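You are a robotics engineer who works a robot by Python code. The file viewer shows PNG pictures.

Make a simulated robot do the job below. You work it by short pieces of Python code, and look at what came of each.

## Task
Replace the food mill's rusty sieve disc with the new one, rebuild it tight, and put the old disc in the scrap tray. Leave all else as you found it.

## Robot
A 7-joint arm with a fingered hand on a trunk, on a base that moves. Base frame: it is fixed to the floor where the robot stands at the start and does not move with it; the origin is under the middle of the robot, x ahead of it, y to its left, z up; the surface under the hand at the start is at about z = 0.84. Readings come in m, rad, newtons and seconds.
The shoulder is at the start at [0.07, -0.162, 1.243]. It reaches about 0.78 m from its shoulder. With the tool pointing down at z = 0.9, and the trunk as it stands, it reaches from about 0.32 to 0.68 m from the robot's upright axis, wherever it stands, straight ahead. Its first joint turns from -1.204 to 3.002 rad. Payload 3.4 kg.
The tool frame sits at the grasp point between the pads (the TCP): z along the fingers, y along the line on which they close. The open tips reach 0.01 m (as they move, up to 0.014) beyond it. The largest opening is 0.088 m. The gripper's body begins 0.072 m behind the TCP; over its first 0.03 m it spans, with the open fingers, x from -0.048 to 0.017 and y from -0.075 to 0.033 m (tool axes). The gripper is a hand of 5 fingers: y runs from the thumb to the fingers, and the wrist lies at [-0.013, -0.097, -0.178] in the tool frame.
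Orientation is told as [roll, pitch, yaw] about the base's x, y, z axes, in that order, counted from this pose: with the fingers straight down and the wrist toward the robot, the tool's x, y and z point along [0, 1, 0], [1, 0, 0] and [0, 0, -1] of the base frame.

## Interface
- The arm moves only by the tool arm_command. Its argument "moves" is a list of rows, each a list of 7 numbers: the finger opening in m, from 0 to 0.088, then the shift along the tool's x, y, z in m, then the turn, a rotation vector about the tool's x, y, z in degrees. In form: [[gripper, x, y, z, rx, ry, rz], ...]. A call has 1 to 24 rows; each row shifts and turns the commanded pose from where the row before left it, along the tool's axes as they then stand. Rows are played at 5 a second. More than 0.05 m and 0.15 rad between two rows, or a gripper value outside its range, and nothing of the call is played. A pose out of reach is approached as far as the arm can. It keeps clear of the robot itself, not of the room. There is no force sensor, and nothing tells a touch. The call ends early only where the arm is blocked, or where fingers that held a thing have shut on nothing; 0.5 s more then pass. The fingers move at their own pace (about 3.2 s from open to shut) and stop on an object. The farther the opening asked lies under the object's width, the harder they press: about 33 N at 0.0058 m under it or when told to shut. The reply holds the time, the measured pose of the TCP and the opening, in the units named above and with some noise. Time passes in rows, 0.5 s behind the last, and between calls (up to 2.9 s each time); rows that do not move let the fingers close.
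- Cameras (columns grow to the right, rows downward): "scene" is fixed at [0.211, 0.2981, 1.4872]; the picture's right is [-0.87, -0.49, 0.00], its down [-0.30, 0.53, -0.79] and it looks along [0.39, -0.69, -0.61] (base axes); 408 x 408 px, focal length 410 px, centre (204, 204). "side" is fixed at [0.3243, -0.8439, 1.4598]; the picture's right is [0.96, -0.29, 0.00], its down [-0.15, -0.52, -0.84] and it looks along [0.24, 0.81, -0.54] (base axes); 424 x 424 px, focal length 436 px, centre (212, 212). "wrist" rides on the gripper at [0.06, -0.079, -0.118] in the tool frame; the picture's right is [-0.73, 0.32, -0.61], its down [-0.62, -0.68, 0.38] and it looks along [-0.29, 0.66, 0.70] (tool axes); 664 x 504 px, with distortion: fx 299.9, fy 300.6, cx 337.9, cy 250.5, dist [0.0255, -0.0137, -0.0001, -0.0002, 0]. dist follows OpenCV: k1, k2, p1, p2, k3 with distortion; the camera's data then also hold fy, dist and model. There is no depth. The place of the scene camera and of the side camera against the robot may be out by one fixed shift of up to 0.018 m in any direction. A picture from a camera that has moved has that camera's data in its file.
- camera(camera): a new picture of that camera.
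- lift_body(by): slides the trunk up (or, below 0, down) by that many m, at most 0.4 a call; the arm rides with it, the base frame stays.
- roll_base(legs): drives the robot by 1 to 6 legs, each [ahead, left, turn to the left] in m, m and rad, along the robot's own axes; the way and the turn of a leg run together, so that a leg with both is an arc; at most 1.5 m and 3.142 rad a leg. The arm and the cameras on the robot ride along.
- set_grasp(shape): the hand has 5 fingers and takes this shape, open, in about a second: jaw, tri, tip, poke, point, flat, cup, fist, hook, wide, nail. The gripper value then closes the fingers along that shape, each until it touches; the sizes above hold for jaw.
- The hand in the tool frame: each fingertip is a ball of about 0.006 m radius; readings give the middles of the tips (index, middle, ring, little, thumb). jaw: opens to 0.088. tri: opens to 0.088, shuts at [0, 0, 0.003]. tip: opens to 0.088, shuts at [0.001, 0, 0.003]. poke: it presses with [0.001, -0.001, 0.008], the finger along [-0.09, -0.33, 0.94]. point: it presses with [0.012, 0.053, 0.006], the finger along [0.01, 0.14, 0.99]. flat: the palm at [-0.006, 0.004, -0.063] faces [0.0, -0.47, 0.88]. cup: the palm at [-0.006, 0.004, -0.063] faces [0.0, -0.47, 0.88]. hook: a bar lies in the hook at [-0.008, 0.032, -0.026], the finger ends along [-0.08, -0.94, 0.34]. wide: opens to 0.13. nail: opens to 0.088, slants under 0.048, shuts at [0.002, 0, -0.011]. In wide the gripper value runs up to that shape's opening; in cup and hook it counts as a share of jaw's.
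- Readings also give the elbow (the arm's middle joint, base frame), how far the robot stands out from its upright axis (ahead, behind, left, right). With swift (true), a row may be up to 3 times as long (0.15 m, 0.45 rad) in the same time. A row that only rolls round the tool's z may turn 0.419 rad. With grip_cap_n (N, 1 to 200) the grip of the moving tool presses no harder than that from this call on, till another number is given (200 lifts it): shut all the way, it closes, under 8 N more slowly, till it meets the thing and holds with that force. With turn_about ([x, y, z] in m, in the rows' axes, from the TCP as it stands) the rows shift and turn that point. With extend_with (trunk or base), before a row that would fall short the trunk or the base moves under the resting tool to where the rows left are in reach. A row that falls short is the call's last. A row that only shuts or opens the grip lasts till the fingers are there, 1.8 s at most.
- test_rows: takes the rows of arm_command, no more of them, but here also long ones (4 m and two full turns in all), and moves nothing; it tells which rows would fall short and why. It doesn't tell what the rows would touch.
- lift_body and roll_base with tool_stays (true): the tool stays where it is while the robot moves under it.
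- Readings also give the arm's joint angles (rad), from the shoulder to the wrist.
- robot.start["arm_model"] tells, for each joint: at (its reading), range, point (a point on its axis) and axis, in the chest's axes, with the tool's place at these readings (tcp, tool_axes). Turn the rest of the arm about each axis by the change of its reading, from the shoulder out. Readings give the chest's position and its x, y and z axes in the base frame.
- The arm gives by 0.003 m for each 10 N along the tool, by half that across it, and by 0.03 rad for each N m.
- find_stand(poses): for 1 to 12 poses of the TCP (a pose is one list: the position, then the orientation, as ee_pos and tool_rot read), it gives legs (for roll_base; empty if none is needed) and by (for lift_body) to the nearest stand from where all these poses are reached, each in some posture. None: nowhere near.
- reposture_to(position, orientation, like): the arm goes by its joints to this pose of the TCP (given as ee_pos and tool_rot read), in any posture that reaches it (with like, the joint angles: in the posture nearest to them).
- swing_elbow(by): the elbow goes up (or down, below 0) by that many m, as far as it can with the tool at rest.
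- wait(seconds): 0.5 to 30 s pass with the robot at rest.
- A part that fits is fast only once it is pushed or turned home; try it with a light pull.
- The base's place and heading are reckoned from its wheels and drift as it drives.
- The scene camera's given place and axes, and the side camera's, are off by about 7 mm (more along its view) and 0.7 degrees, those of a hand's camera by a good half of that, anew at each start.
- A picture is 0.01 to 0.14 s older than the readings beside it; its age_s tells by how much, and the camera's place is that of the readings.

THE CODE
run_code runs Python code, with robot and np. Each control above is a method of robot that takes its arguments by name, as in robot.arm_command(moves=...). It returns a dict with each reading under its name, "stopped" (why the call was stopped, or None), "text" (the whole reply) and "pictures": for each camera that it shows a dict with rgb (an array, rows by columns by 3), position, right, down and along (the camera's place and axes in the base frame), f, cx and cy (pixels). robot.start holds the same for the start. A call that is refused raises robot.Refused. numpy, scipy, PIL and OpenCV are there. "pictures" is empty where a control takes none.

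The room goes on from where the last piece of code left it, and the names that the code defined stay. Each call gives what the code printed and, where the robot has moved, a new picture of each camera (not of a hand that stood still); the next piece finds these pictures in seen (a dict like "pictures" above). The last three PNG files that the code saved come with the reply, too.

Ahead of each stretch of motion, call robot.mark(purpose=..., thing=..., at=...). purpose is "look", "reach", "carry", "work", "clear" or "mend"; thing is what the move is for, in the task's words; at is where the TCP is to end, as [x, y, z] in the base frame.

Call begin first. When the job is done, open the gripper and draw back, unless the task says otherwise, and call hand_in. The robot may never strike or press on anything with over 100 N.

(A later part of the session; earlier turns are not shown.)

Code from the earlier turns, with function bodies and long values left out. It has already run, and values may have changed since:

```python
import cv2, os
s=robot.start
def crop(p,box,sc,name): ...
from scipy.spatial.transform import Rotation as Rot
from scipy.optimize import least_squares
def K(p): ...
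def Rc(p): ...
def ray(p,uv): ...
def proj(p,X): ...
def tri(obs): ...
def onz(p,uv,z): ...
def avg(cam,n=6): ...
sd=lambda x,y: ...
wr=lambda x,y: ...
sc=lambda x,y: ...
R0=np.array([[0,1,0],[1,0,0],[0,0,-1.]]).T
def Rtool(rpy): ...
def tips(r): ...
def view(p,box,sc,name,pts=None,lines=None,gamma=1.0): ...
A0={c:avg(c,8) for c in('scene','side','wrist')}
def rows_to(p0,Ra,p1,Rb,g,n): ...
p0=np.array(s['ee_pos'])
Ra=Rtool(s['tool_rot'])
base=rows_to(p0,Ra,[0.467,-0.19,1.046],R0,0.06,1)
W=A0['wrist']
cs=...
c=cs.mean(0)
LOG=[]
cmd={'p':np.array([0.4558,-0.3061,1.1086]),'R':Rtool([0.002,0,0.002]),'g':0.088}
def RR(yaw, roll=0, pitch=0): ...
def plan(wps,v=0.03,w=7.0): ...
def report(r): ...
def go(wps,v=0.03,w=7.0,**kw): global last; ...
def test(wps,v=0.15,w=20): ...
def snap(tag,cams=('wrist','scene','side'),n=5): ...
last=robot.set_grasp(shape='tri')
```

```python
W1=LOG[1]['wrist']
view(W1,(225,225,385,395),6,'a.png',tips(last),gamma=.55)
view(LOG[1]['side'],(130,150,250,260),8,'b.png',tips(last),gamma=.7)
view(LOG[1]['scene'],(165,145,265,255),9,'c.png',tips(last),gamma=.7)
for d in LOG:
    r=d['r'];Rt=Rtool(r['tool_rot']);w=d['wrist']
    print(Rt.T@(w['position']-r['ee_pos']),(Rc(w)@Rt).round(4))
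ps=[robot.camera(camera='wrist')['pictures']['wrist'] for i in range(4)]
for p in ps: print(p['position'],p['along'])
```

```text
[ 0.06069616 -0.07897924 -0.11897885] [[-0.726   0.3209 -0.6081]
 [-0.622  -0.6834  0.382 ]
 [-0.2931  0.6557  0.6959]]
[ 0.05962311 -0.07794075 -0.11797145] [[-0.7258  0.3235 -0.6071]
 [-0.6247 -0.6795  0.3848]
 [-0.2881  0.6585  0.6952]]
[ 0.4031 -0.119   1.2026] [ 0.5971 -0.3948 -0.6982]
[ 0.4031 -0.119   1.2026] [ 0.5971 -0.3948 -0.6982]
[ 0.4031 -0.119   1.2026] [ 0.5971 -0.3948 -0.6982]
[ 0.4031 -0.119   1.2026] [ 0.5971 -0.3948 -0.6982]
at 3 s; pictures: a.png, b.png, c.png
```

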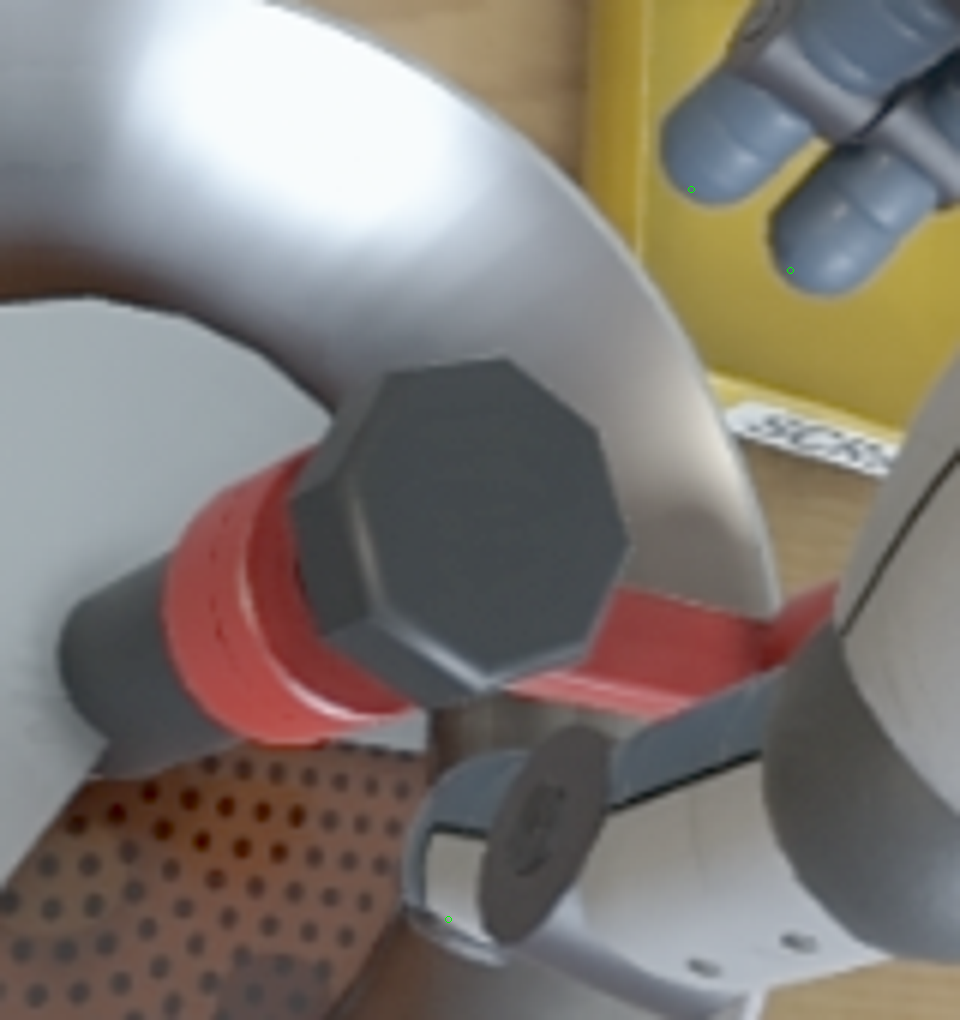

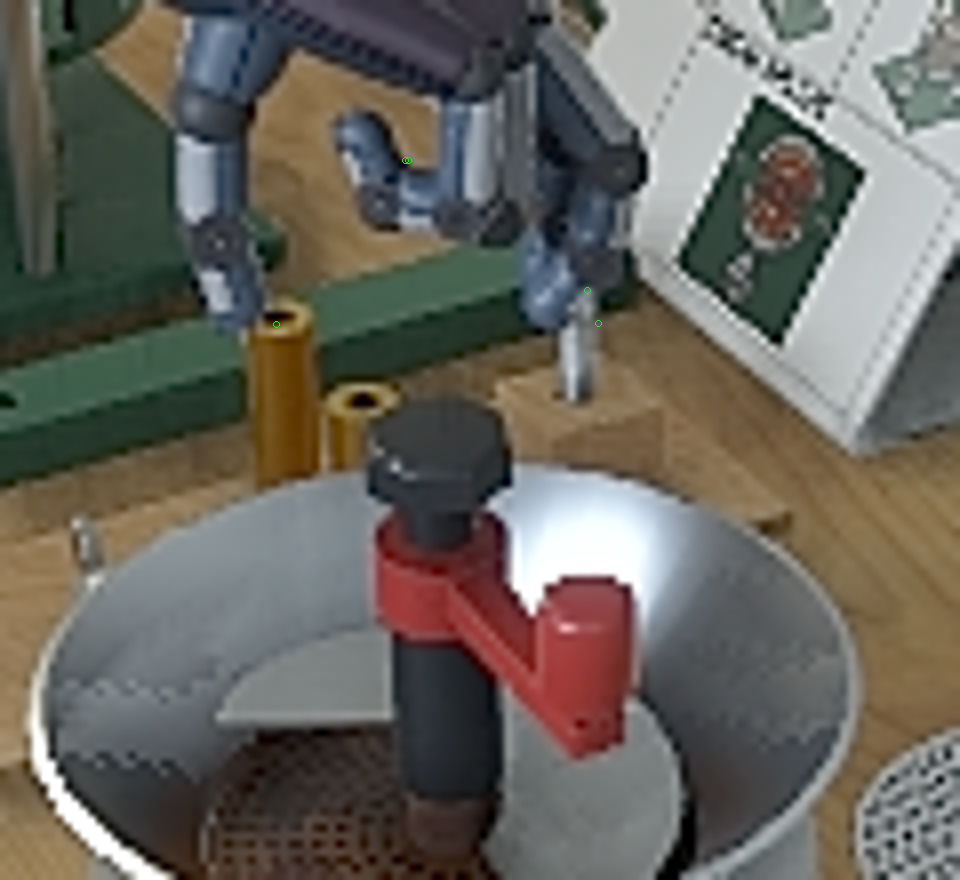

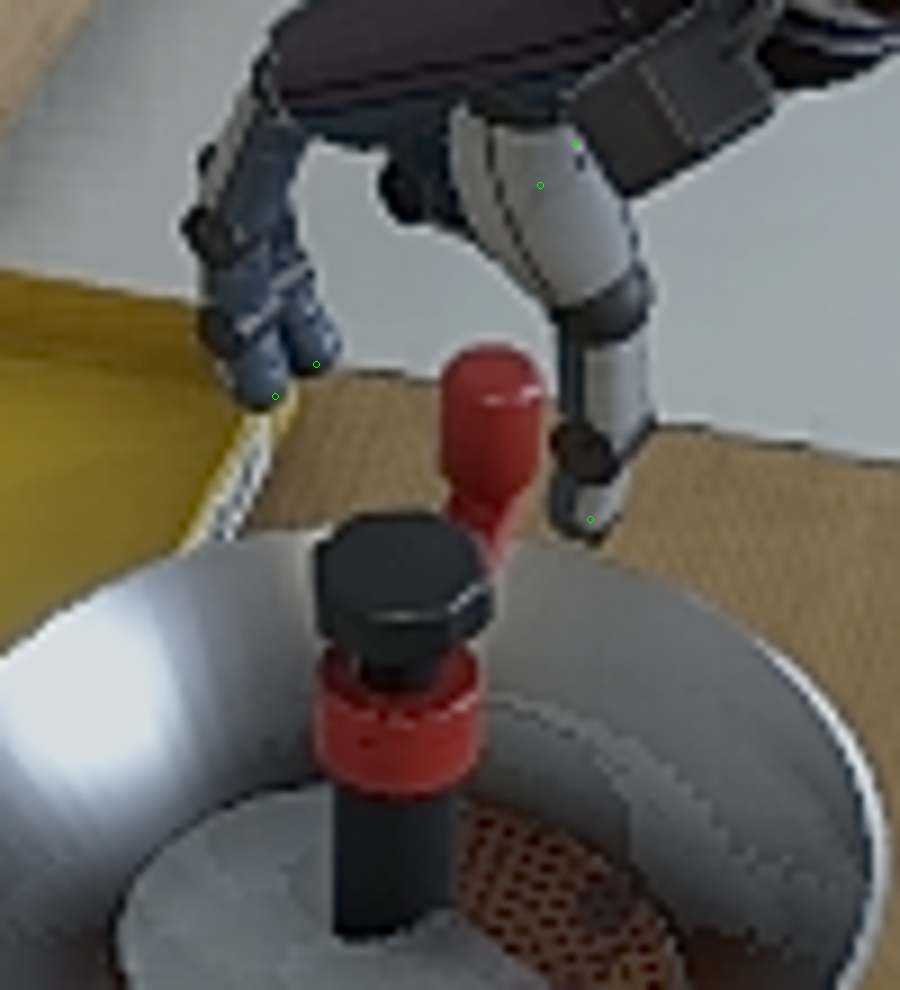

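```python
import scipy.sparse as sp
# nominal hand-eye
def he_nom():
    ts=[];Rs=[]
    for d in LOG:
        r=d['r'];Rt=Rtool(r['tool_rot']);w=d['wrist']
        ts.append(Rt.T@(w['position']-r['ee_pos']));Rs.append(Rot.from_matrix(Rc(w)@Rt).as_quat())
    return np.mean(ts,0),Rot.from_quat(Rs).mean().as_matrix()
HT,HR=he_nom()   # HR rows = camera axes in tool
def toolpose(d):
    r=d['r'];R1=Rtool(r['tool_rot']);p1=np.array(r['ee_pos'])
    w=d['wrist'];R2=Rot.from_matrix(Rc(w).T@HR).as_matrix()
    R=Rot.from_matrix([R1,R2]).mean().as_matrix();p2=w['position']-R2@HT
    return (p1+p2)/2,R
def mk(p,pos,Rm):
    q=dict(p);q['position']=pos;q['right'],q['down'],q['along']=Rm;return q
def rv(x): return Rot.from_rotvec(x).as_matrix()
def pj(p,X):
    c=(np.atleast_2d(X)-p['position'])@Rc(p).T;x=c[:,0]/c[:,2];y=c[:,1]/c[:,2]
    if 'dist' in p:
        k1,k2,p1,p2,k3=p['dist'];r2=x*x+y*y;f=1+k1*r2+k2*r2*r2
        x,y=x*f+2*p1*x*y+p2*(r2+2*x*x),y*f+p1*(r2+2*y*y)+2*p2*x*y
    return np.c_[p['f']*x+p['cx'],p.get('fy',p['f'])*y+p['cy']]
sift=cv2.SIFT_create(contrastThreshold=0.015)
HM=np.ones((504,664),np.uint8)*255
cv2.fillPoly(HM,[np.array([(664,200),(520,170),(430,165),(320,215),(300,290),(265,400),(280,440),(400,400),(480,370),(570,450),(570,504),(664,504)])],0)
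def feats(p):
    g=cv2.cvtColor(p['rgb'],cv2.COLOR_RGB2GRAY);g=(255*(g/255.)**.7).astype(np.uint8)
    k,de=sift.detectAndCompute(g,HM);return np.array([q.pt for q in k])+0.25,de
def match(a,b,thr=4):
    ka,da=feats(a);kb,db=feats(b);out=[]
    for m,n in cv2.BFMatcher().knnMatch(da,db,k=2):
        if m.distance<.7*n.distance:
            X,e=tri([(a,ka[m.queryIdx]),(b,kb[m.trainIdx])])
            if np.abs(e).max()<thr and 0.8<X[2]<1.3: out.append((ka[m.queryIdx],kb[m.trainIdx],X))
    return out
M01=match(LOG[0]['wrist'],LOG[1]['wrist']);print(len(M01))
view(LOG[0]['wrist'],(0,0,480,400),2.5,'a.png',gamma=.7)
view(LOG[1]['wrist'],(0,0,500,504),2.4,'b.png',np.array([m[2] for m in M01]),gamma=.7)
view(LOG[1]['side'],(230,90,424,390),4,'c.png',gamma=.7)
```

```text
163
at 3 s; pictures: a.png, b.png, c.png
```

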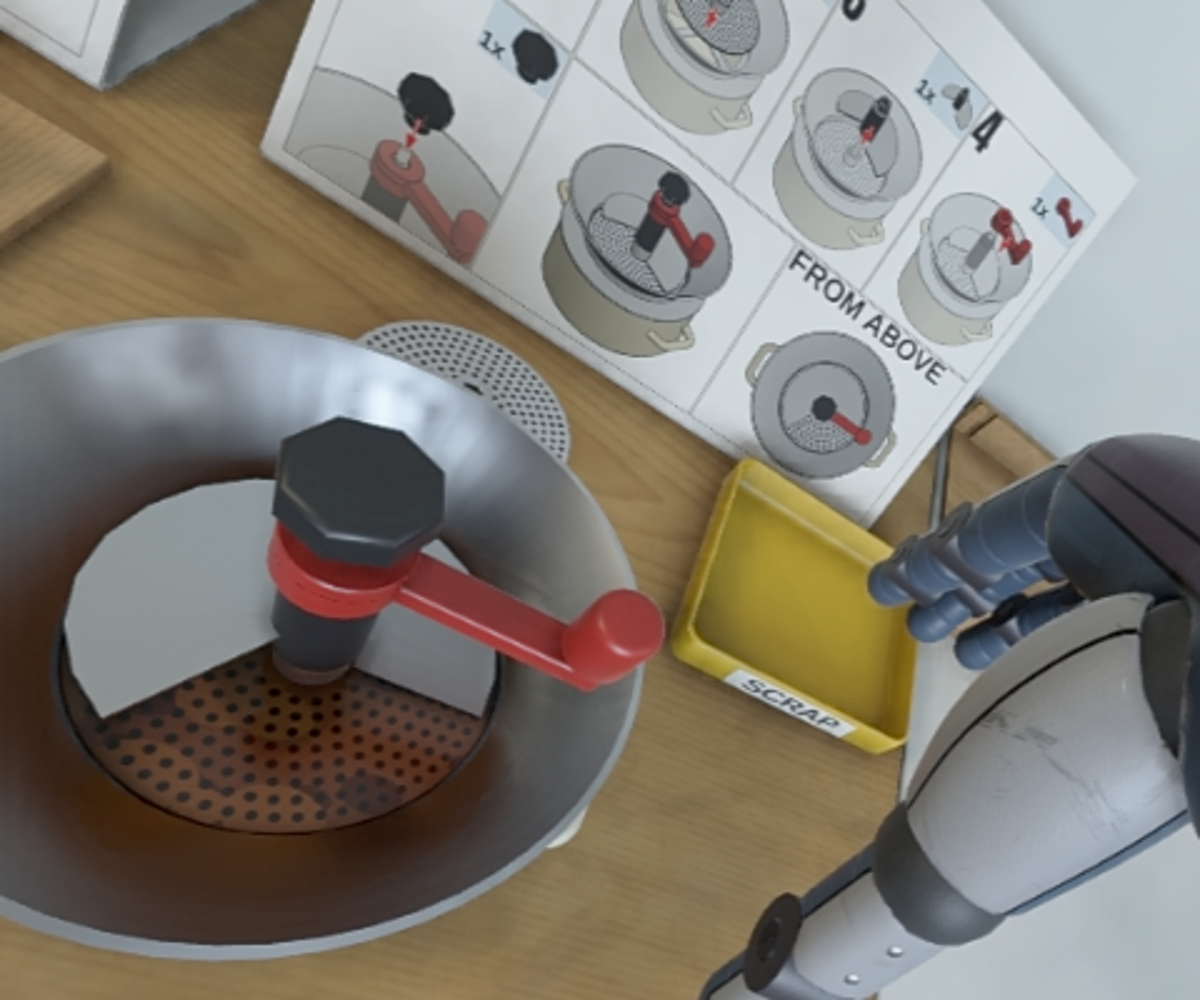

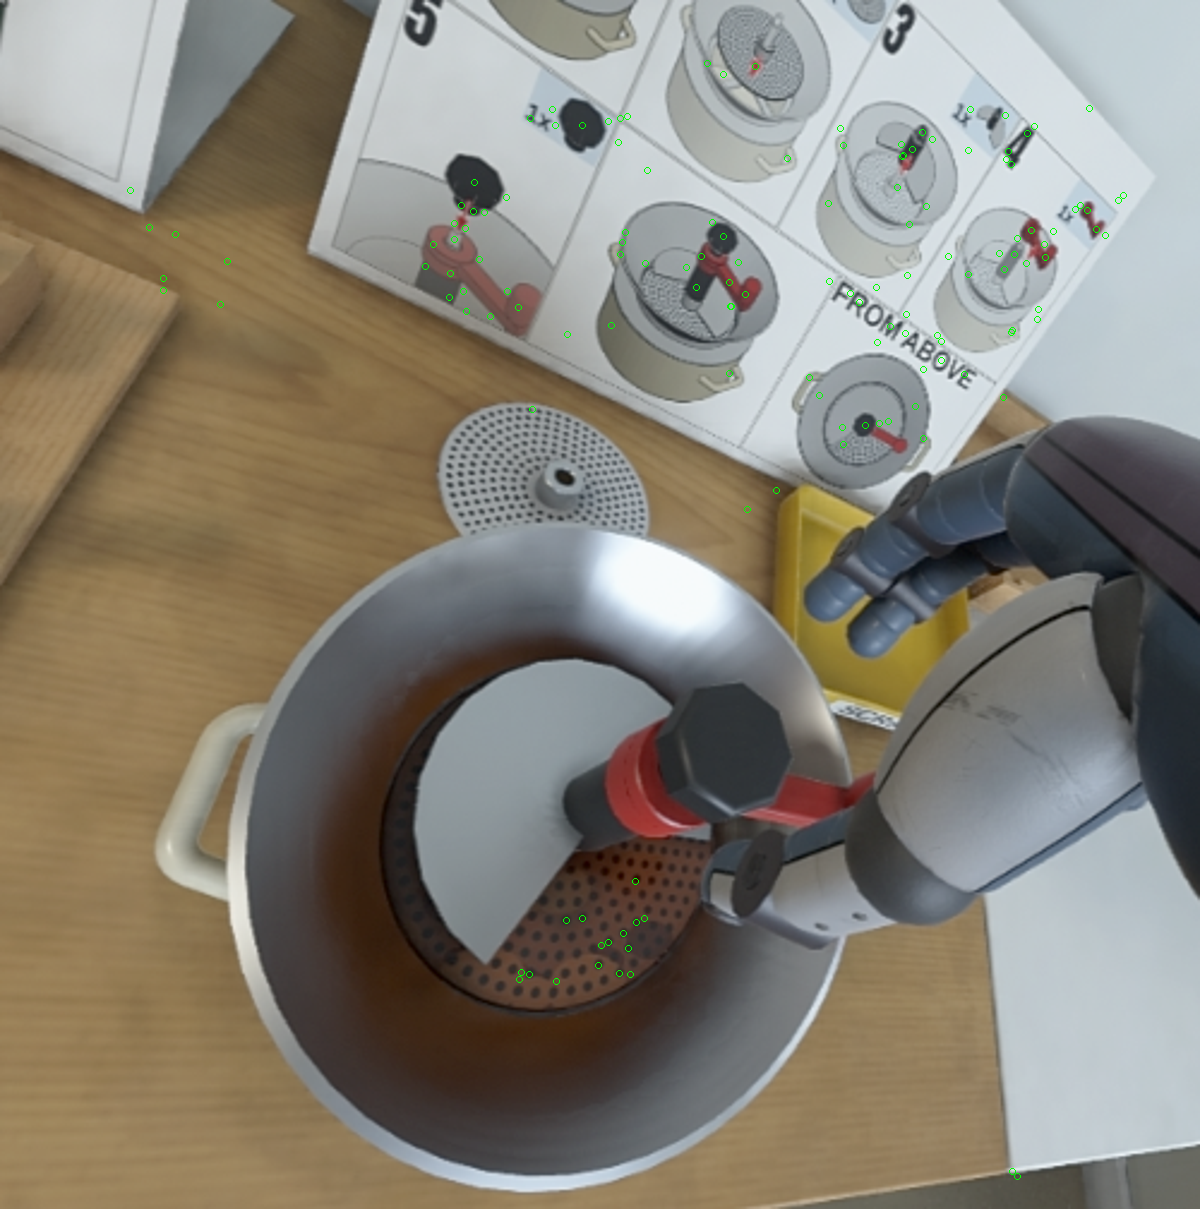

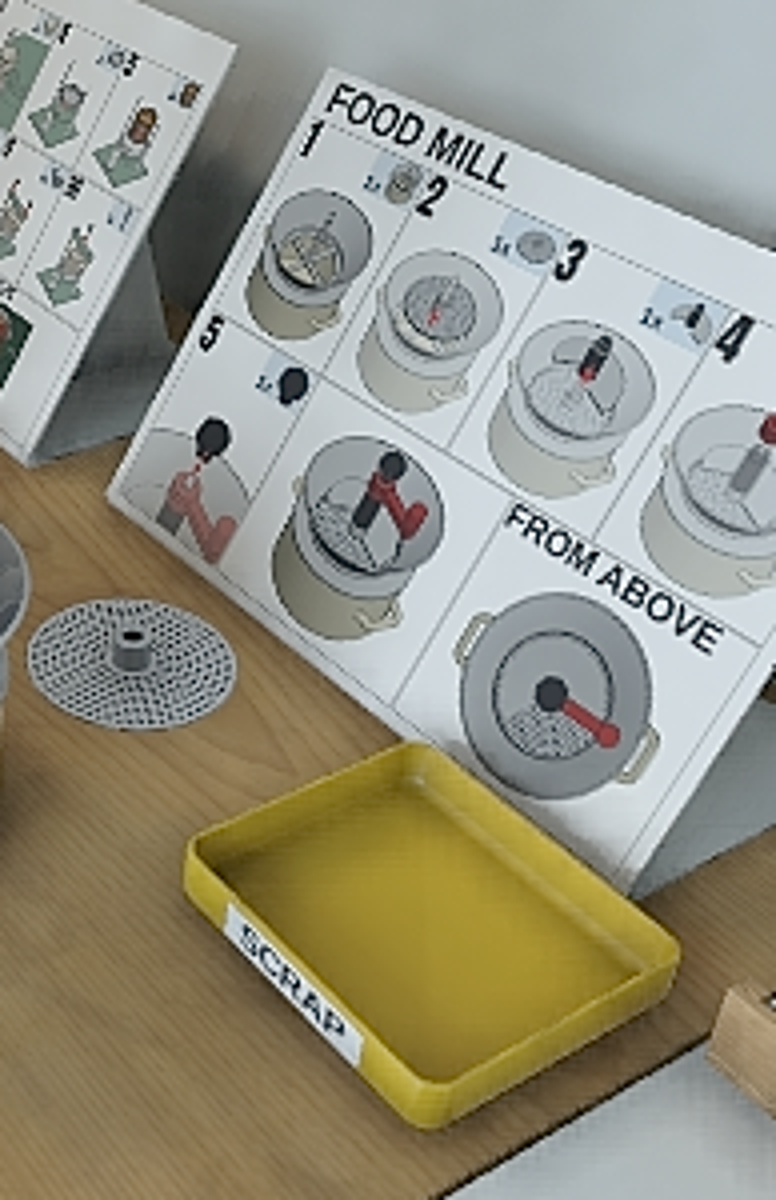

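```python
view(LOG[0]['scene'],(0,70,300,340),4,'a.png',gamma=.7)
```

```text
at 3 s; pictures: a.png
```

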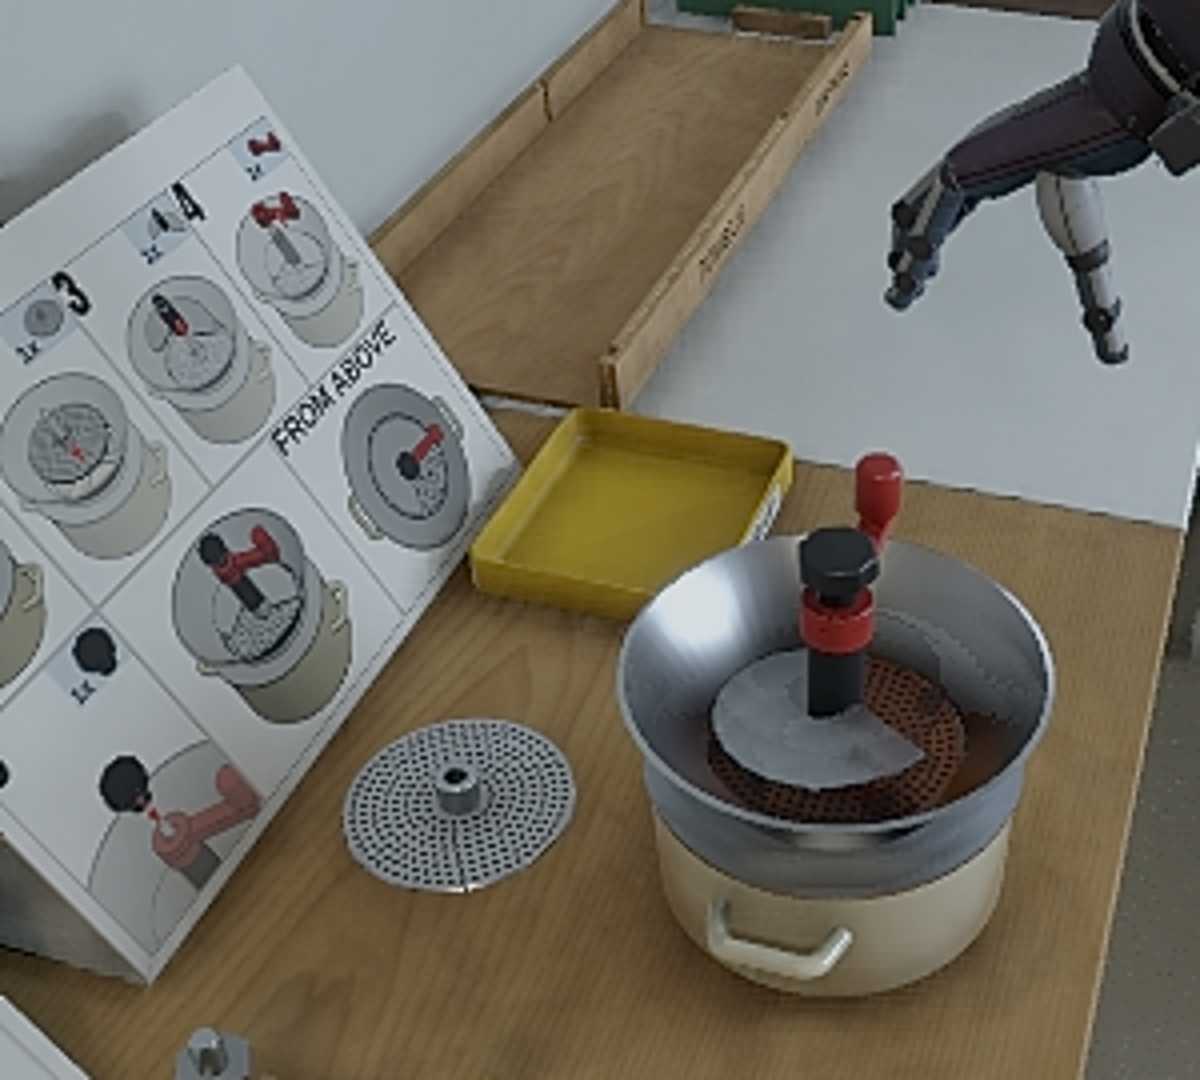

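```python
w0=lambda x,y:(0,(x/2.5,y/2.5)); w1=lambda x,y:(1,(x/2.4,y/2.4)); si=lambda x,y:('side',(230+x/4,90+y/4)); se=lambda x,y:('scene',(x/4,70+y/4))
PTS={'a':[w0(426,101),w1(474,182),si(212,438),se(124,783)],'b':[w0(535,55),w1(582,125),si(293,384),se(95,652)],
'c':[w0(824,408),w1(865,425),si(551,693),se(408,466)],'d':[w0(674,186),w1(722,237),si(392,466),se(212,548)],
'e':[w0(1138,181),w1(1156,176),se(239,64)],'f':[w0(261,148),w1(308,248),si(107,495),se(151,982)],
'newhub':[w1(564,477),si(132,636),se(456,776)],'bladec':[w0(103,718),w1(486,964),('side',(130+216/8,150+721/8)),se(925,755)],
'handle':[w0(628,621),('side',sd(501,270)),('scene',sc(559,114))]}
o0=[(95+x/9,155+y/9) for x,y in [(365,102),(595,156),(745,305),(743,480),(570,578),(318,535),(160,350),(160,190)]]
o1=[(225+x/6,225+y/6) for x,y in [(387,373),(505,358),(597,430),(630,547),(585,655),(480,688),(378,612),(347,478)]]
def cen(p,o,z): return tuple(pj(p,np.mean([onz(p,u,z) for u in o],0))[0])
PTS['knob']=[(0,cen(LOG[0]['wrist'],o0,1.05)),(1,cen(LOG[1]['wrist'],o1,1.05)),('side',(130+440/8,150+433/8)),('scene',(165+402/9,145+562/9))]
# fingertip obs: (log idx, cam, finger, uv)
FT=[(0,'wrist',0,(250+423/4,180+214/4)),(0,'wrist',1,(250+485/4,180+275/4)),(0,'wrist',2,(250+561/4,180+318/4)),
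(1,'wrist',0,(225+716/6,225+151/6)),(1,'wrist',1,(225+823/6,225+241/6)),
(1,'side',1,(130+548/8,150+300/8)),(1,'side',4,(130+234/8,150+302/8)),(1,'side',3,(130+360/8,150+136/8)),(0,'side',4,(130+195/8,150+512/8)),
(1,'scene',0,(165+263/9,145+383/9)),(1,'scene',1,(165+314/9,145+349/9)),(1,'scene',4,(165+582/9,145+510/9))]
def wcam(i,he,dv=np.zeros(6)):
    p,R=toolpose(LOG[i]);p=p+dv[:3];R=rv(dv[3:])@R
    q=mk(LOG[i]['wrist'],p+R@(HT+he[:3]),HR@rv(he[3:]).T@R.T);q['tp']=p;q['tR']=R;return q
def fcam(c,x,i=0):
    p=LOG[i][c];return mk(p,p['position']+x[:3],Rot.from_matrix(Rc(p)).as_matrix()@rv(x[3:]).T)
def BA(views,tracks,fts=1.5):
    nv=len(views);names=list(PTS);T=[PTS[n] for n in names]+tracks;sg=[.5]*len(names)+[.4]*len(tracks)
    TP={i:toolpose(LOG[i]) for i in views}
    def cams(x):
        C={'side':fcam('side',x[6:12]),'scene':fcam('scene',x[12:18])}
        for k,i in enumerate(views):
            dv=x[18+6*k:24+6*k];p,R=TP[i];p=p+dv[:3];R=rv(dv[3:])@R
            q=mk(LOG[i]['wrist'],p+R@(HT+x[:3]),HR@rv(x[3:6]).T@R.T);q['tp']=p;q['tR']=R;C[i]=q
        return C
    n0=18+6*nv;C=cams(np.zeros(n0))
    ob={}
    for j,t in enumerate(T):
        for c,uv in t: ob.setdefault(c,[]).append((j,uv[0],uv[1],sg[j]))
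    ob={c:np.array(v) for c,v in ob.items()}
    dirs={c:np.array([Rc(C[c])@ray(C[c],u)[1] for u in o[:,1:3]]) for c,o in ob.items()}
    X0=np.array([tri([(C[c],uv) for c,uv in t])[0] for t in T])
    def solveX(C):
        A=np.zeros((len(T),3,3));b=np.zeros((len(T),3))
        for c,o in ob.items():
            j=o[:,0].astype(int);v=dirs[c]@Rc(C[c]);wt=(C[c]['f']/np.linalg.norm(X0[j]-C[c]['position'],axis=1))**2
            M=(np.eye(3)-v[:,:,None]*v[:,None,:])*wt[:,None,None];np.add.at(A,j,M);np.add.at(b,j,M@C[c]['position'])
        return np.linalg.solve(A,b[:,:,None])[:,:,0]
    def f(x):
        C=cams(x);X=solveX(C);r=[]
        for c,o in ob.items():
            e=((pj(C[c],X[o[:,0].astype(int)])-o[:,1:3])/o[:,3:4]).ravel();r.append(np.sign(e)*np.sqrt(4*np.log1p(e*e/4)))
        for i,c,fi,uv in FT:
            if i not in views: continue
            Xf=C[i]['tp']+C[i]['tR']@np.array(LOG[i]['r']['fingertips'][fi])
            r.append((pj(C[i] if c=='wrist' else C[c],Xf)[0]-uv)/(fts if c=='wrist' else .7))
        r+=[x[:3]/.003,x[3:6]/.006,x[6:9]/.01,x[9:12]/.01,x[12:15]/.01,x[15:18]/.01,(x[18:n0].reshape(-1,6)/[.0003,.0003,.0003,.0015,.0015,.0015]).ravel()]
        return np.concatenate(r)
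    o=least_squares(f,np.zeros(n0),x_scale=.003,max_nfev=40);x=o.x;C=cams(x);X=solveX(C)
    sdv=np.sqrt(np.diag(np.linalg.inv(o.jac.T@o.jac)))
    print('rms',np.sqrt(np.mean(o.fun**2)).round(2),len(T));print((x.reshape(-1,6)*1000).round(1));print('sd',(sdv[:6]*1000).round(1))
    for j,n in enumerate(names): print(n,X[j].round(4),[tuple((pj(C[c],X[j])[0]-uv).round(1).tolist()) for c,uv in T[j]])
    return x,C,X
tr=[[(0,a),(1,b)] for a,b,X in M01]
xc,C,X=BA([0,1],tr)
print(np.sort(X[len(PTS):,2]).round(4)[:30])
```

```text
rms 0.48 173
[[ -0.4  -2.7   3.1   0.8   1.8  -1.3]
 [  3.9  -7.6  -2.   -0.6  -1.9  -5.3]
 [  8.3 -13.8  -6.1   5.6  11.3   2.6]
 [ -0.1  -0.1   0.1  -0.3   0.6  -0.5]
 [  0.1   0.1  -0.    0.1  -0.8   0.7]]
sd [0.8 0.9 0.9 4.  3.4 3.1]
a [ 0.7647 -0.022   0.9084] [(-0.2, 0.1), (0.2, -0.0), (0.2, -0.2), (0.1, 0.2)]
b [ 0.7991 -0.0504  0.9548] [(-0.2, 0.3), (-0.1, -0.5), (0.1, 0.2), (0.1, -0.2)]
c [ 0.8247 -0.2925  0.9032] [(-0.0, -0.2), (0.1, -0.2), (-0.1, 0.3), (0.2, 0.0)]
d [ 0.8156 -0.1389  0.9487] [(0.1, 0.3), (0.1, -0.1), (0.1, -0.3), (0.1, 0.4)]
e [ 0.9607 -0.3472  1.1067] [(0.1, -0.2), (-0.1, 0.3), (-0.1, -0.0)]
f [0.7174 0.0262 0.8453] [(-0.1, 0.3), (0.2, 0.1), (-0.3, -0.1), (-0.3, -0.1)]
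newhub [ 0.6671 -0.1364  0.8605] [(0.1, 0.1), (0.0, -0.1), (-0.0, 0.1)]
bladec [ 0.4243 -0.1788  0.965 ] [(0.0, -0.1), (-0.4, 0.1), (-0.1, 0.4), (-0.2, -0.6)]
handle [ 0.4934 -0.2619  1.042 ] [(0.1, 0.1), (-0.0, -0.3), (-0.1, 0.3)]
knob [ 0.4775 -0.1948  1.046 ] [(-0.2, 0.1), (0.1, -0.2), (-0.2, 0.2), (-0.1, -0.0)]
[0.834  0.8346 0.835  0.8385 0.8412 0.8419 0.8472 0.8475 0.8475 0.8499
 0.8503 0.8518 0.8535 0.855  0.858  0.8602 0.862  0.8631 0.8639 0.8655
 0.8662 0.8666 0.8706 0.8706 0.8746 0.8779 0.8807 0.8807 0.8814 0.8874]
at 3 s; pictures: none, as the robot has not moved
```

```python
def circ(c,z,r,n=48):
    a=np.linspace(0,2*np.pi,n+1);return np.c_[c[0]+r*np.cos(a),c[1]+r*np.sin(a),np.full(n+1,z)]
def octa(c,z,r,a0):
    a=np.radians(a0+45*np.arange(9));return np.c_[c[0]+r*np.cos(a),c[1]+r*np.sin(a),np.full(9,z)]
AX=np.array([0.4775,-0.1948])
L=[octa(AX,1.046,.0173,13),octa(AX,1.0345,.0173,13),circ(AX,1.022,.016),circ(AX,1.004,.016),circ(AX,.955,.0125),circ(AX,.94,.01),circ(AX,.936,.06),circ(AX,.995,.096)]
view(C[0],(0,110,290,400),3.8,'a.png',lines=L,gamma=.6)
view(C[1],(80,210,370,504),3.8,'b.png',lines=L,gamma=.6)
view(C['side'],(125,185,245,295),9,'c.png',lines=L,gamma=.6)
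print(X[len(PTS):][np.hypot(*(X[len(PTS):,:2]-AX).T)<.07].round(4))
```

```text
[[ 0.4268 -0.1995  0.9323]
 [ 0.4288 -0.199   0.9324]
 [ 0.429  -0.202   0.9325]
 [ 0.4293 -0.2114  0.9324]
 [ 0.447  -0.2067  0.9327]
 [ 0.4496 -0.2121  0.9323]
 [ 0.4376 -0.2235  0.9326]
 [ 0.4434 -0.2219  0.9328]
 [ 0.4454 -0.2243  0.9325]
 [ 0.4454 -0.2243  0.9325]
 [ 0.4372 -0.2317  0.9326]
 [ 0.438  -0.2355  0.9332]
 [ 0.4496 -0.2283  0.9325]
 [ 0.4496 -0.2283  0.9325]
 [ 0.4454 -0.2321  0.9324]
 [ 0.4542 -0.2319  0.9323]
 [ 0.4563 -0.234   0.933 ]
 [ 0.4731 -0.2361  0.9082]]
at 3 s; pictures: a.png, b.png, c.png
```

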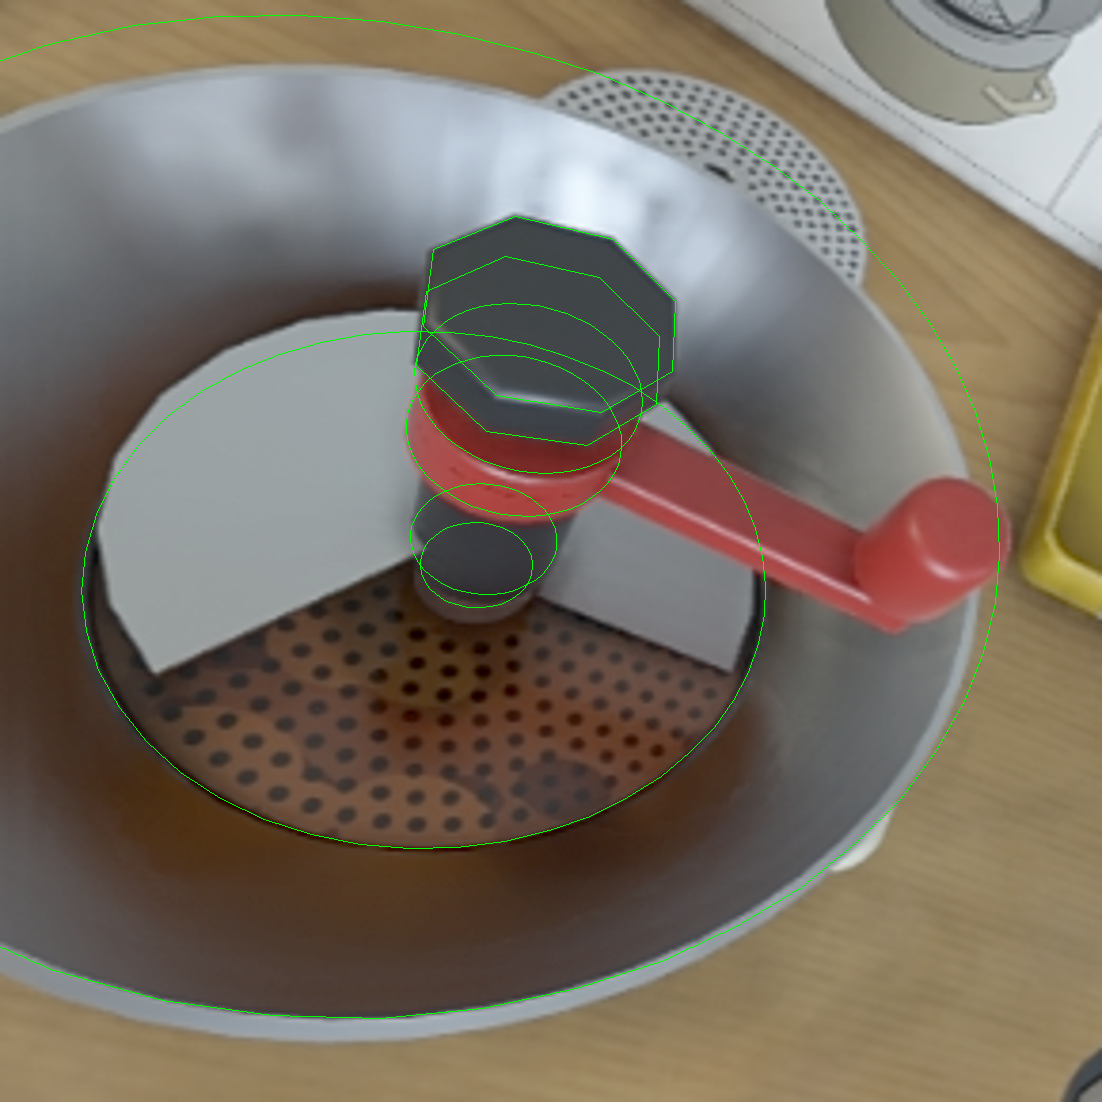

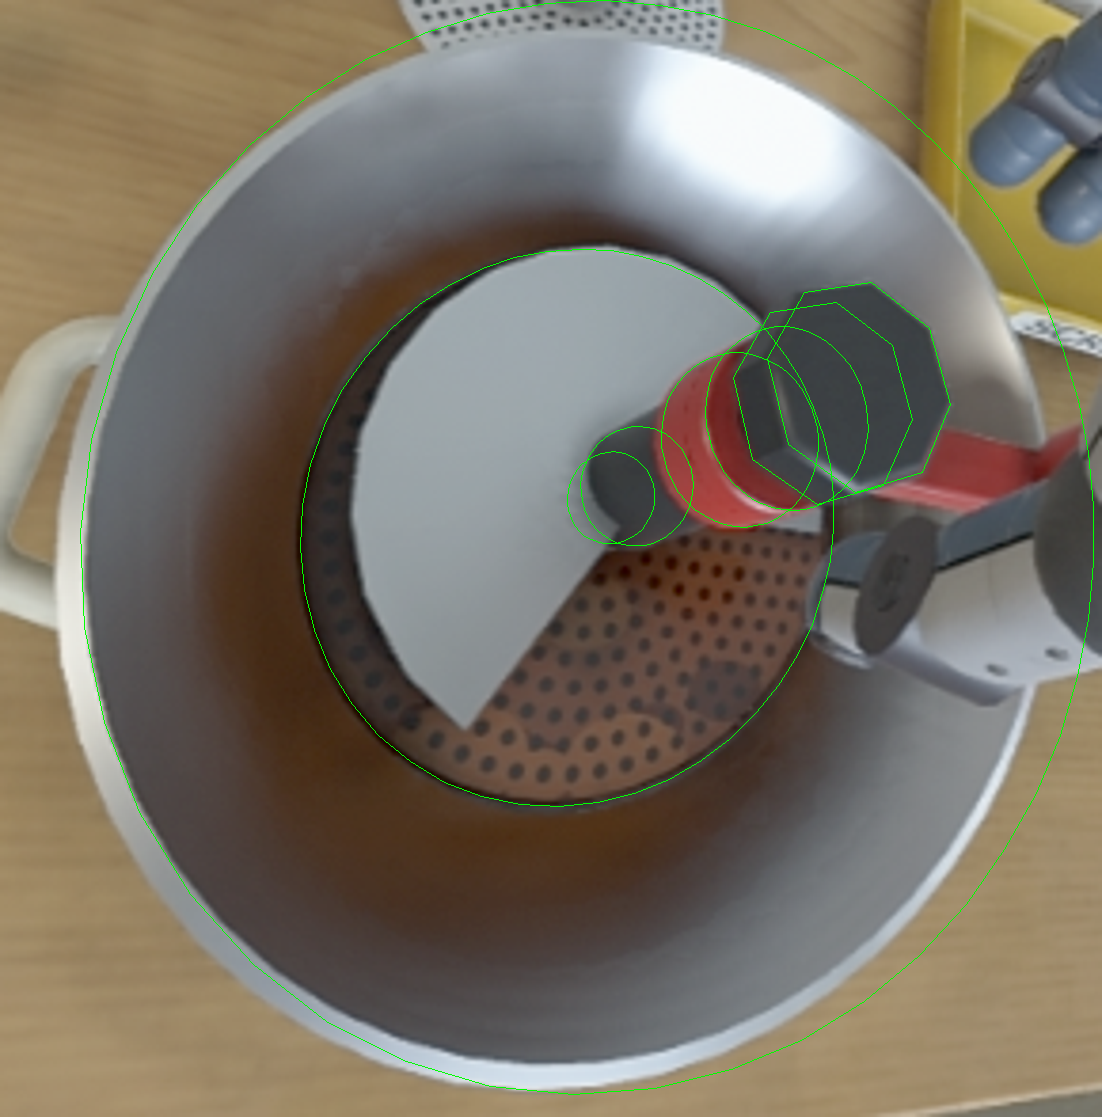

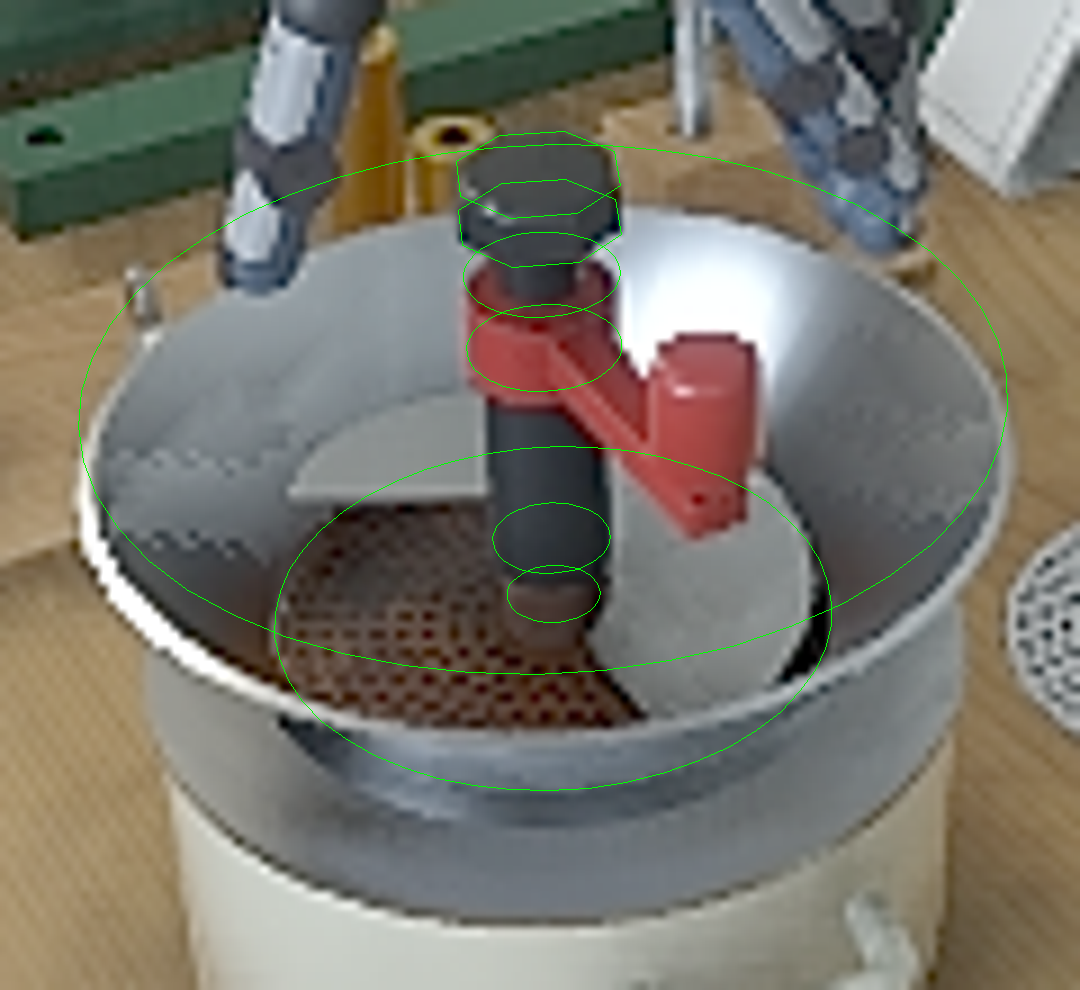

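```python
am=s['arm_model']
def FK(q,allp=False):
    R=np.eye(3);t=np.zeros(3);pts=[]
    for i in range(7):
        a=np.array(am['axis'][i]);p=np.array(am['point'][i]);Ri=rv(a/np.linalg.norm(a)*(q[i]-am['at'][i]))
        pts.append(R@p+t);t=R@(p-Ri@p)+t;R=R@Ri
    o=(R@np.array(am['tcp'])+t,R@np.array(am['tool_axes']).T)
    return (*o,np.array(pts)) if allp else o
p,R=FK(last['joint angles']);Ch=np.array(last['chest axes']).T
print(Ch@p+last['chest position'],last['ee_pos'])
KP=[AX[0],AX[1],1.0433]
test([dict(p=KP,n=1)]+[dict(R=RR(-9.5+15*k),n=1) for k in range(1,13)])
test([dict(p=KP,n=1)]+[dict(R=RR(-9.5-5*k),n=1) for k in range(1,13)])
print(robot.find_stand(poses=[KP+[0,0,np.radians(y)] for y in(-54.5,-9.5,35.5,80.5,125.5)])['text'])
```

```text
[ 0.46932789 -0.18759429  1.08547988] [0.4693, -0.1909, 1.0843]
would fall short: row 11, 12, 13 (row 11: joint 1, 2, 6 at its end (1 is at the shoulder); short by 0.002 m and 0.07 rad; no clear posture reaches the last pose from here; it does with the base 0.1 m ahead and 0.0 to the left; it does with the tool turned by [-0.052, -0.262, 0.0] rad about the base axes; with extend_with the robot looks for a place from which the rows are in reach)
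every row is in reach
legs: [[0.075, 0.0, 0.0]]
by: 0.0
at 3 s; pictures: scene, wrist, side
```

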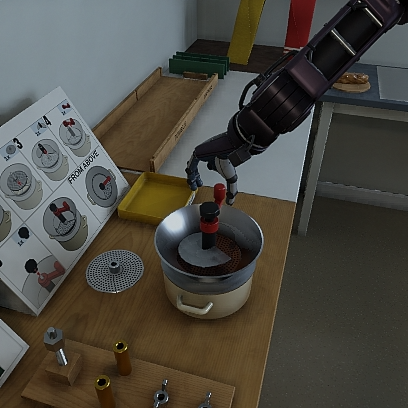

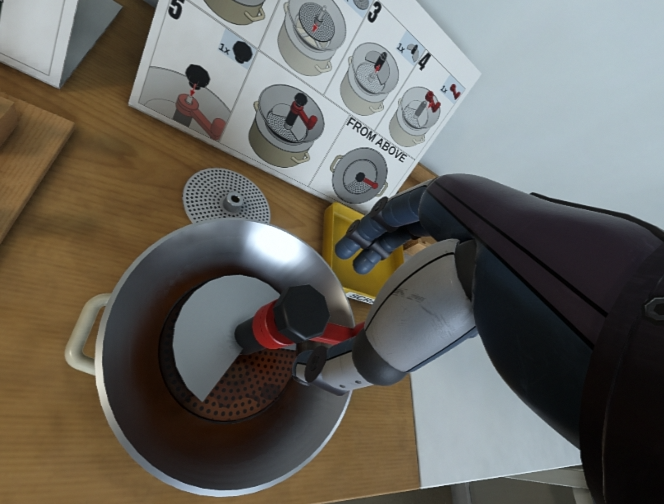

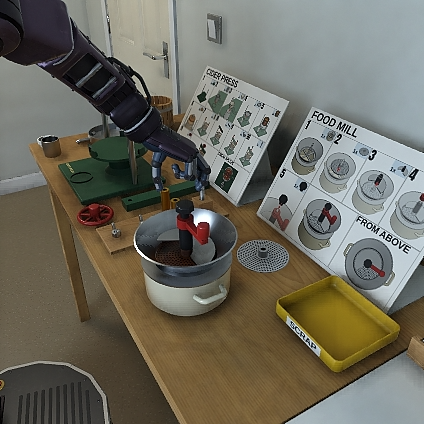

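```python
test([dict(p=KP,R=RR(-54.5),n=3),dict(R=RR(35.5),n=4),dict(R=RR(125.5),n=4),dict(R=RR(35.5),n=3),dict(R=RR(-54.5),n=3),dict(R=RR(35.5),n=3),dict(R=RR(125.5),n=3)])
```

```text
would fall short: row 15, 16, 17, 18, 19, 20 (row 15: joint 2, 5 at its end (1 is at the shoulder); short by 0.001 m and 0.454 rad; another posture of the arm reaches the last pose; with extend_with the robot looks for a place from which the rows are in reach)
at 3 s; pictures: scene, wrist, side
```

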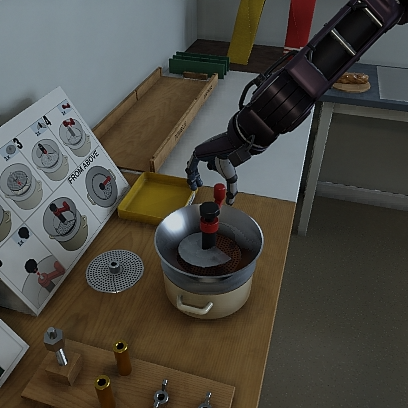

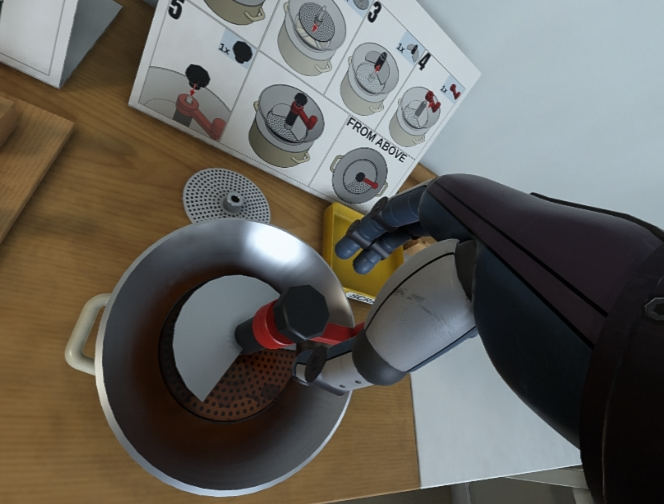

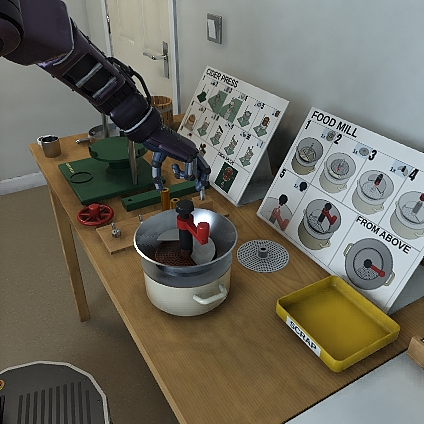

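```python
lo,hi=np.array(am['range']).T
def IK(p,R,q0,chest=None,fix=None):
    ch=np.array(last['chest position'] if chest is None else chest)
    def f(q):
        pp,RR_=FK(q);r=[(Ch@pp+ch+[0,-.0033,-.001]-p)*100,Rot.from_matrix(Ch@RR_@R.T).as_rotvec()*30,(q-q0)*.1]
        if fix: r.append([(q[fix[0]]-fix[1])*1])
        return np.concatenate(r)
    o=least_squares(f,np.clip(q0,lo+.011,hi-.011),bounds=(lo+.01,hi-.01));return o.x,np.linalg.norm(o.fun[:6])
for dz in(0,-.08,.1):
    print('dz',dz);q=np.array(last['joint angles'])
    for y in [-30,-54.5]+list(np.arange(-39.5,140,15)):
        q,e=IK(KP,RR(y),q,np.array(last['chest position'])+[0,0,dz]);print(y,q.round(2),round(e,2),(FK(q,1)[2][3]+[0,0,1.243+dz]).round(2))
test([dict(p=KP,n=1),dict(R=RR(125.5),n=6),dict(R=RR(-9.5),n=6),dict(R=RR(125.5),n=6),dict(R=RR(-9.5),n=5)])
test([dict(p=KP,R=RR(-54.5),n=1),dict(R=RR(80.5),n=6),dict(R=RR(-54.5),n=6),dict(R=RR(80.5),n=6),dict(R=RR(-54.5),n=5)])
```

```text
dz 0
-30 [-0.88  2.52  0.57  2.18  1.06 -1.08  2.15] 0.0 [ 0.29 -0.33  1.39]
-54.5 [-1.02  2.56  0.77  2.06  1.27 -1.4   2.38] 0.0 [ 0.31 -0.31  1.37]
-39.5 [-0.99  2.48  0.73  2.14  1.12 -1.28  2.2 ] 0.0 [ 0.3  -0.33  1.37]
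-24.5 [-0.96  2.4   0.69  2.19  1.   -1.14  1.99] 0.0 [ 0.28 -0.35  1.36]
-9.5 [-0.92  2.32  0.64  2.2   0.93 -0.97  1.75] 0.0 [ 0.26 -0.37  1.36]
5.5 [-0.87  2.26  0.57  2.18  0.93 -0.75  1.47] 0.0 [ 0.24 -0.39  1.36]
20.5 [-0.8   2.27  0.45  2.12  1.04 -0.48  1.14] 0.0 [ 0.24 -0.39  1.37]
35.5 [-0.81  2.23  0.46  2.04  1.48 -0.36  0.45] 0.0 [ 0.23 -0.4   1.36]
50.5 [-1.    2.11  0.73  1.93  1.9  -0.53 -0.25] 0.0 [ 0.23 -0.41  1.32]
65.5 [-1.14  2.1   0.91  1.81  2.15 -0.71 -0.73] 0.0 [ 0.24 -0.42  1.3 ]
80.5 [-1.14  2.17  0.87  1.68  2.41 -0.84 -1.15] 0.0 [ 0.25 -0.4   1.31]
95.5 [-1.14  2.27  0.82  1.55  2.58 -1.   -1.49] 0.0 [ 0.27 -0.38  1.32]
110.5 [-1.14  2.38  0.75  1.43  2.69 -1.17 -1.78] 0.0 [ 0.29 -0.36  1.32]
125.5 [-1.14  2.5   0.67  1.33  2.77 -1.32 -2.04] 0.0 [ 0.31 -0.33  1.33]
dz -0.08
-30 [-0.64  2.52  0.58  2.16  1.33 -1.08  1.93] 0.0 [ 0.24 -0.33  1.36]
-54.5 [-0.79  2.56  0.76  2.05  1.48 -1.4   2.22] 0.23 [ 0.27 -0.31  1.34]
-39.5 [-0.76  2.48  0.75  2.12  1.36 -1.3   2.03] 0.0 [ 0.26 -0.33  1.33]
-24.5 [-0.74  2.38  0.74  2.17  1.27 -1.18  1.79] 0.0 [ 0.24 -0.36  1.32]
-9.5 [-0.72  2.28  0.72  2.18  1.23 -1.03  1.51] 0.0 [ 0.23 -0.38  1.31]
5.5 [-0.71  2.2   0.71  2.16  1.29 -0.88  1.17] 0.0 [ 0.21 -0.4   1.3 ]
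20.5 [-0.73  2.13  0.72  2.1   1.45 -0.76  0.74] 0.0 [ 0.21 -0.41  1.28]
35.5 [-0.8   2.08  0.81  2.02  1.71 -0.74  0.25] 0.0 [ 0.2  -0.42  1.27]
50.5 [-0.92  2.06  0.93  1.91  1.97 -0.8  -0.23] 0.0 [ 0.21 -0.42  1.25]
65.5 [-1.03  2.08  1.05  1.79  2.18 -0.93 -0.63] 0.0 [ 0.22 -0.42  1.24]
80.5 [-1.12  2.12  1.13  1.66  2.32 -1.09 -0.96] 0.0 [ 0.24 -0.41  1.23]
95.5 [-1.14  2.2   1.12  1.54  2.44 -1.25 -1.26] 0.0 [ 0.26 -0.39  1.24]
110.5 [-1.14  2.3   1.07  1.41  2.53 -1.4  -1.54] 0.0 [ 0.28 -0.37  1.24]
125.5 [-0.94  2.52  0.6   1.36  2.85 -1.4  -2.  ] 0.85 [ 0.29 -0.32  1.3 ]
dz 0.1
-30 [-1.14  2.56  0.51  2.1   0.77 -1.04  2.36] 1.12 [ 0.32 -0.32  1.43]
-54.5 [-1.14  2.56  0.6   2.06  1.06 -1.2   2.53] 3.49 [ 0.32 -0.32  1.43]
-39.5 [-1.14  2.56  0.55  2.09  0.89 -1.11  2.42] 2.05 [ 0.32 -0.32  1.43]
-24.5 [-1.14  2.56  0.49  2.11  0.71 -1.    2.32] 0.59 [ 0.32 -0.32  1.43]
-9.5 [-1.13  2.51  0.44  2.11  0.53 -0.85  2.19] 0.0 [ 0.31 -0.33  1.43]
5.5 [-1.09  2.46  0.38  2.09  0.38 -0.65  2.04] 0.0 [ 0.3  -0.35  1.43]
20.5 [-1.07  2.42  0.33  2.03  0.24 -0.42  1.91] 0.0 [ 0.29 -0.36  1.43]
35.5 [-1.07  2.4   0.32  1.95  0.11 -0.17  1.79] 0.0 [ 0.29 -0.36  1.43]
50.5 [-1.09  2.38  0.35  1.84  0.    0.07  1.68] 0.0 [ 0.29 -0.36  1.43]
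65.5 [-1.14  2.38  0.4   1.72 -0.08  0.32  1.54] 0.0 [ 0.29 -0.36  1.42]
80.5 [-1.14  2.51  0.29  1.59  0.2   0.56  1.14] 0.0 [ 0.31 -0.33  1.42]
95.5 [-1.14  2.56  0.28  1.53  0.12  0.74  1.02] 1.15 [ 0.32 -0.32  1.43]
110.5 [-1.14  2.56  0.33  1.5  -0.04  0.87  0.95] 2.64 [ 0.32 -0.32  1.43]
125.5 [-1.14  2.56  0.38  1.49 -0.19  0.99  0.86] 4.08 [ 0.32 -0.32  1.43]
every row is in reach
every row is in reach
at 3 s; pictures: scene, wrist, side
```

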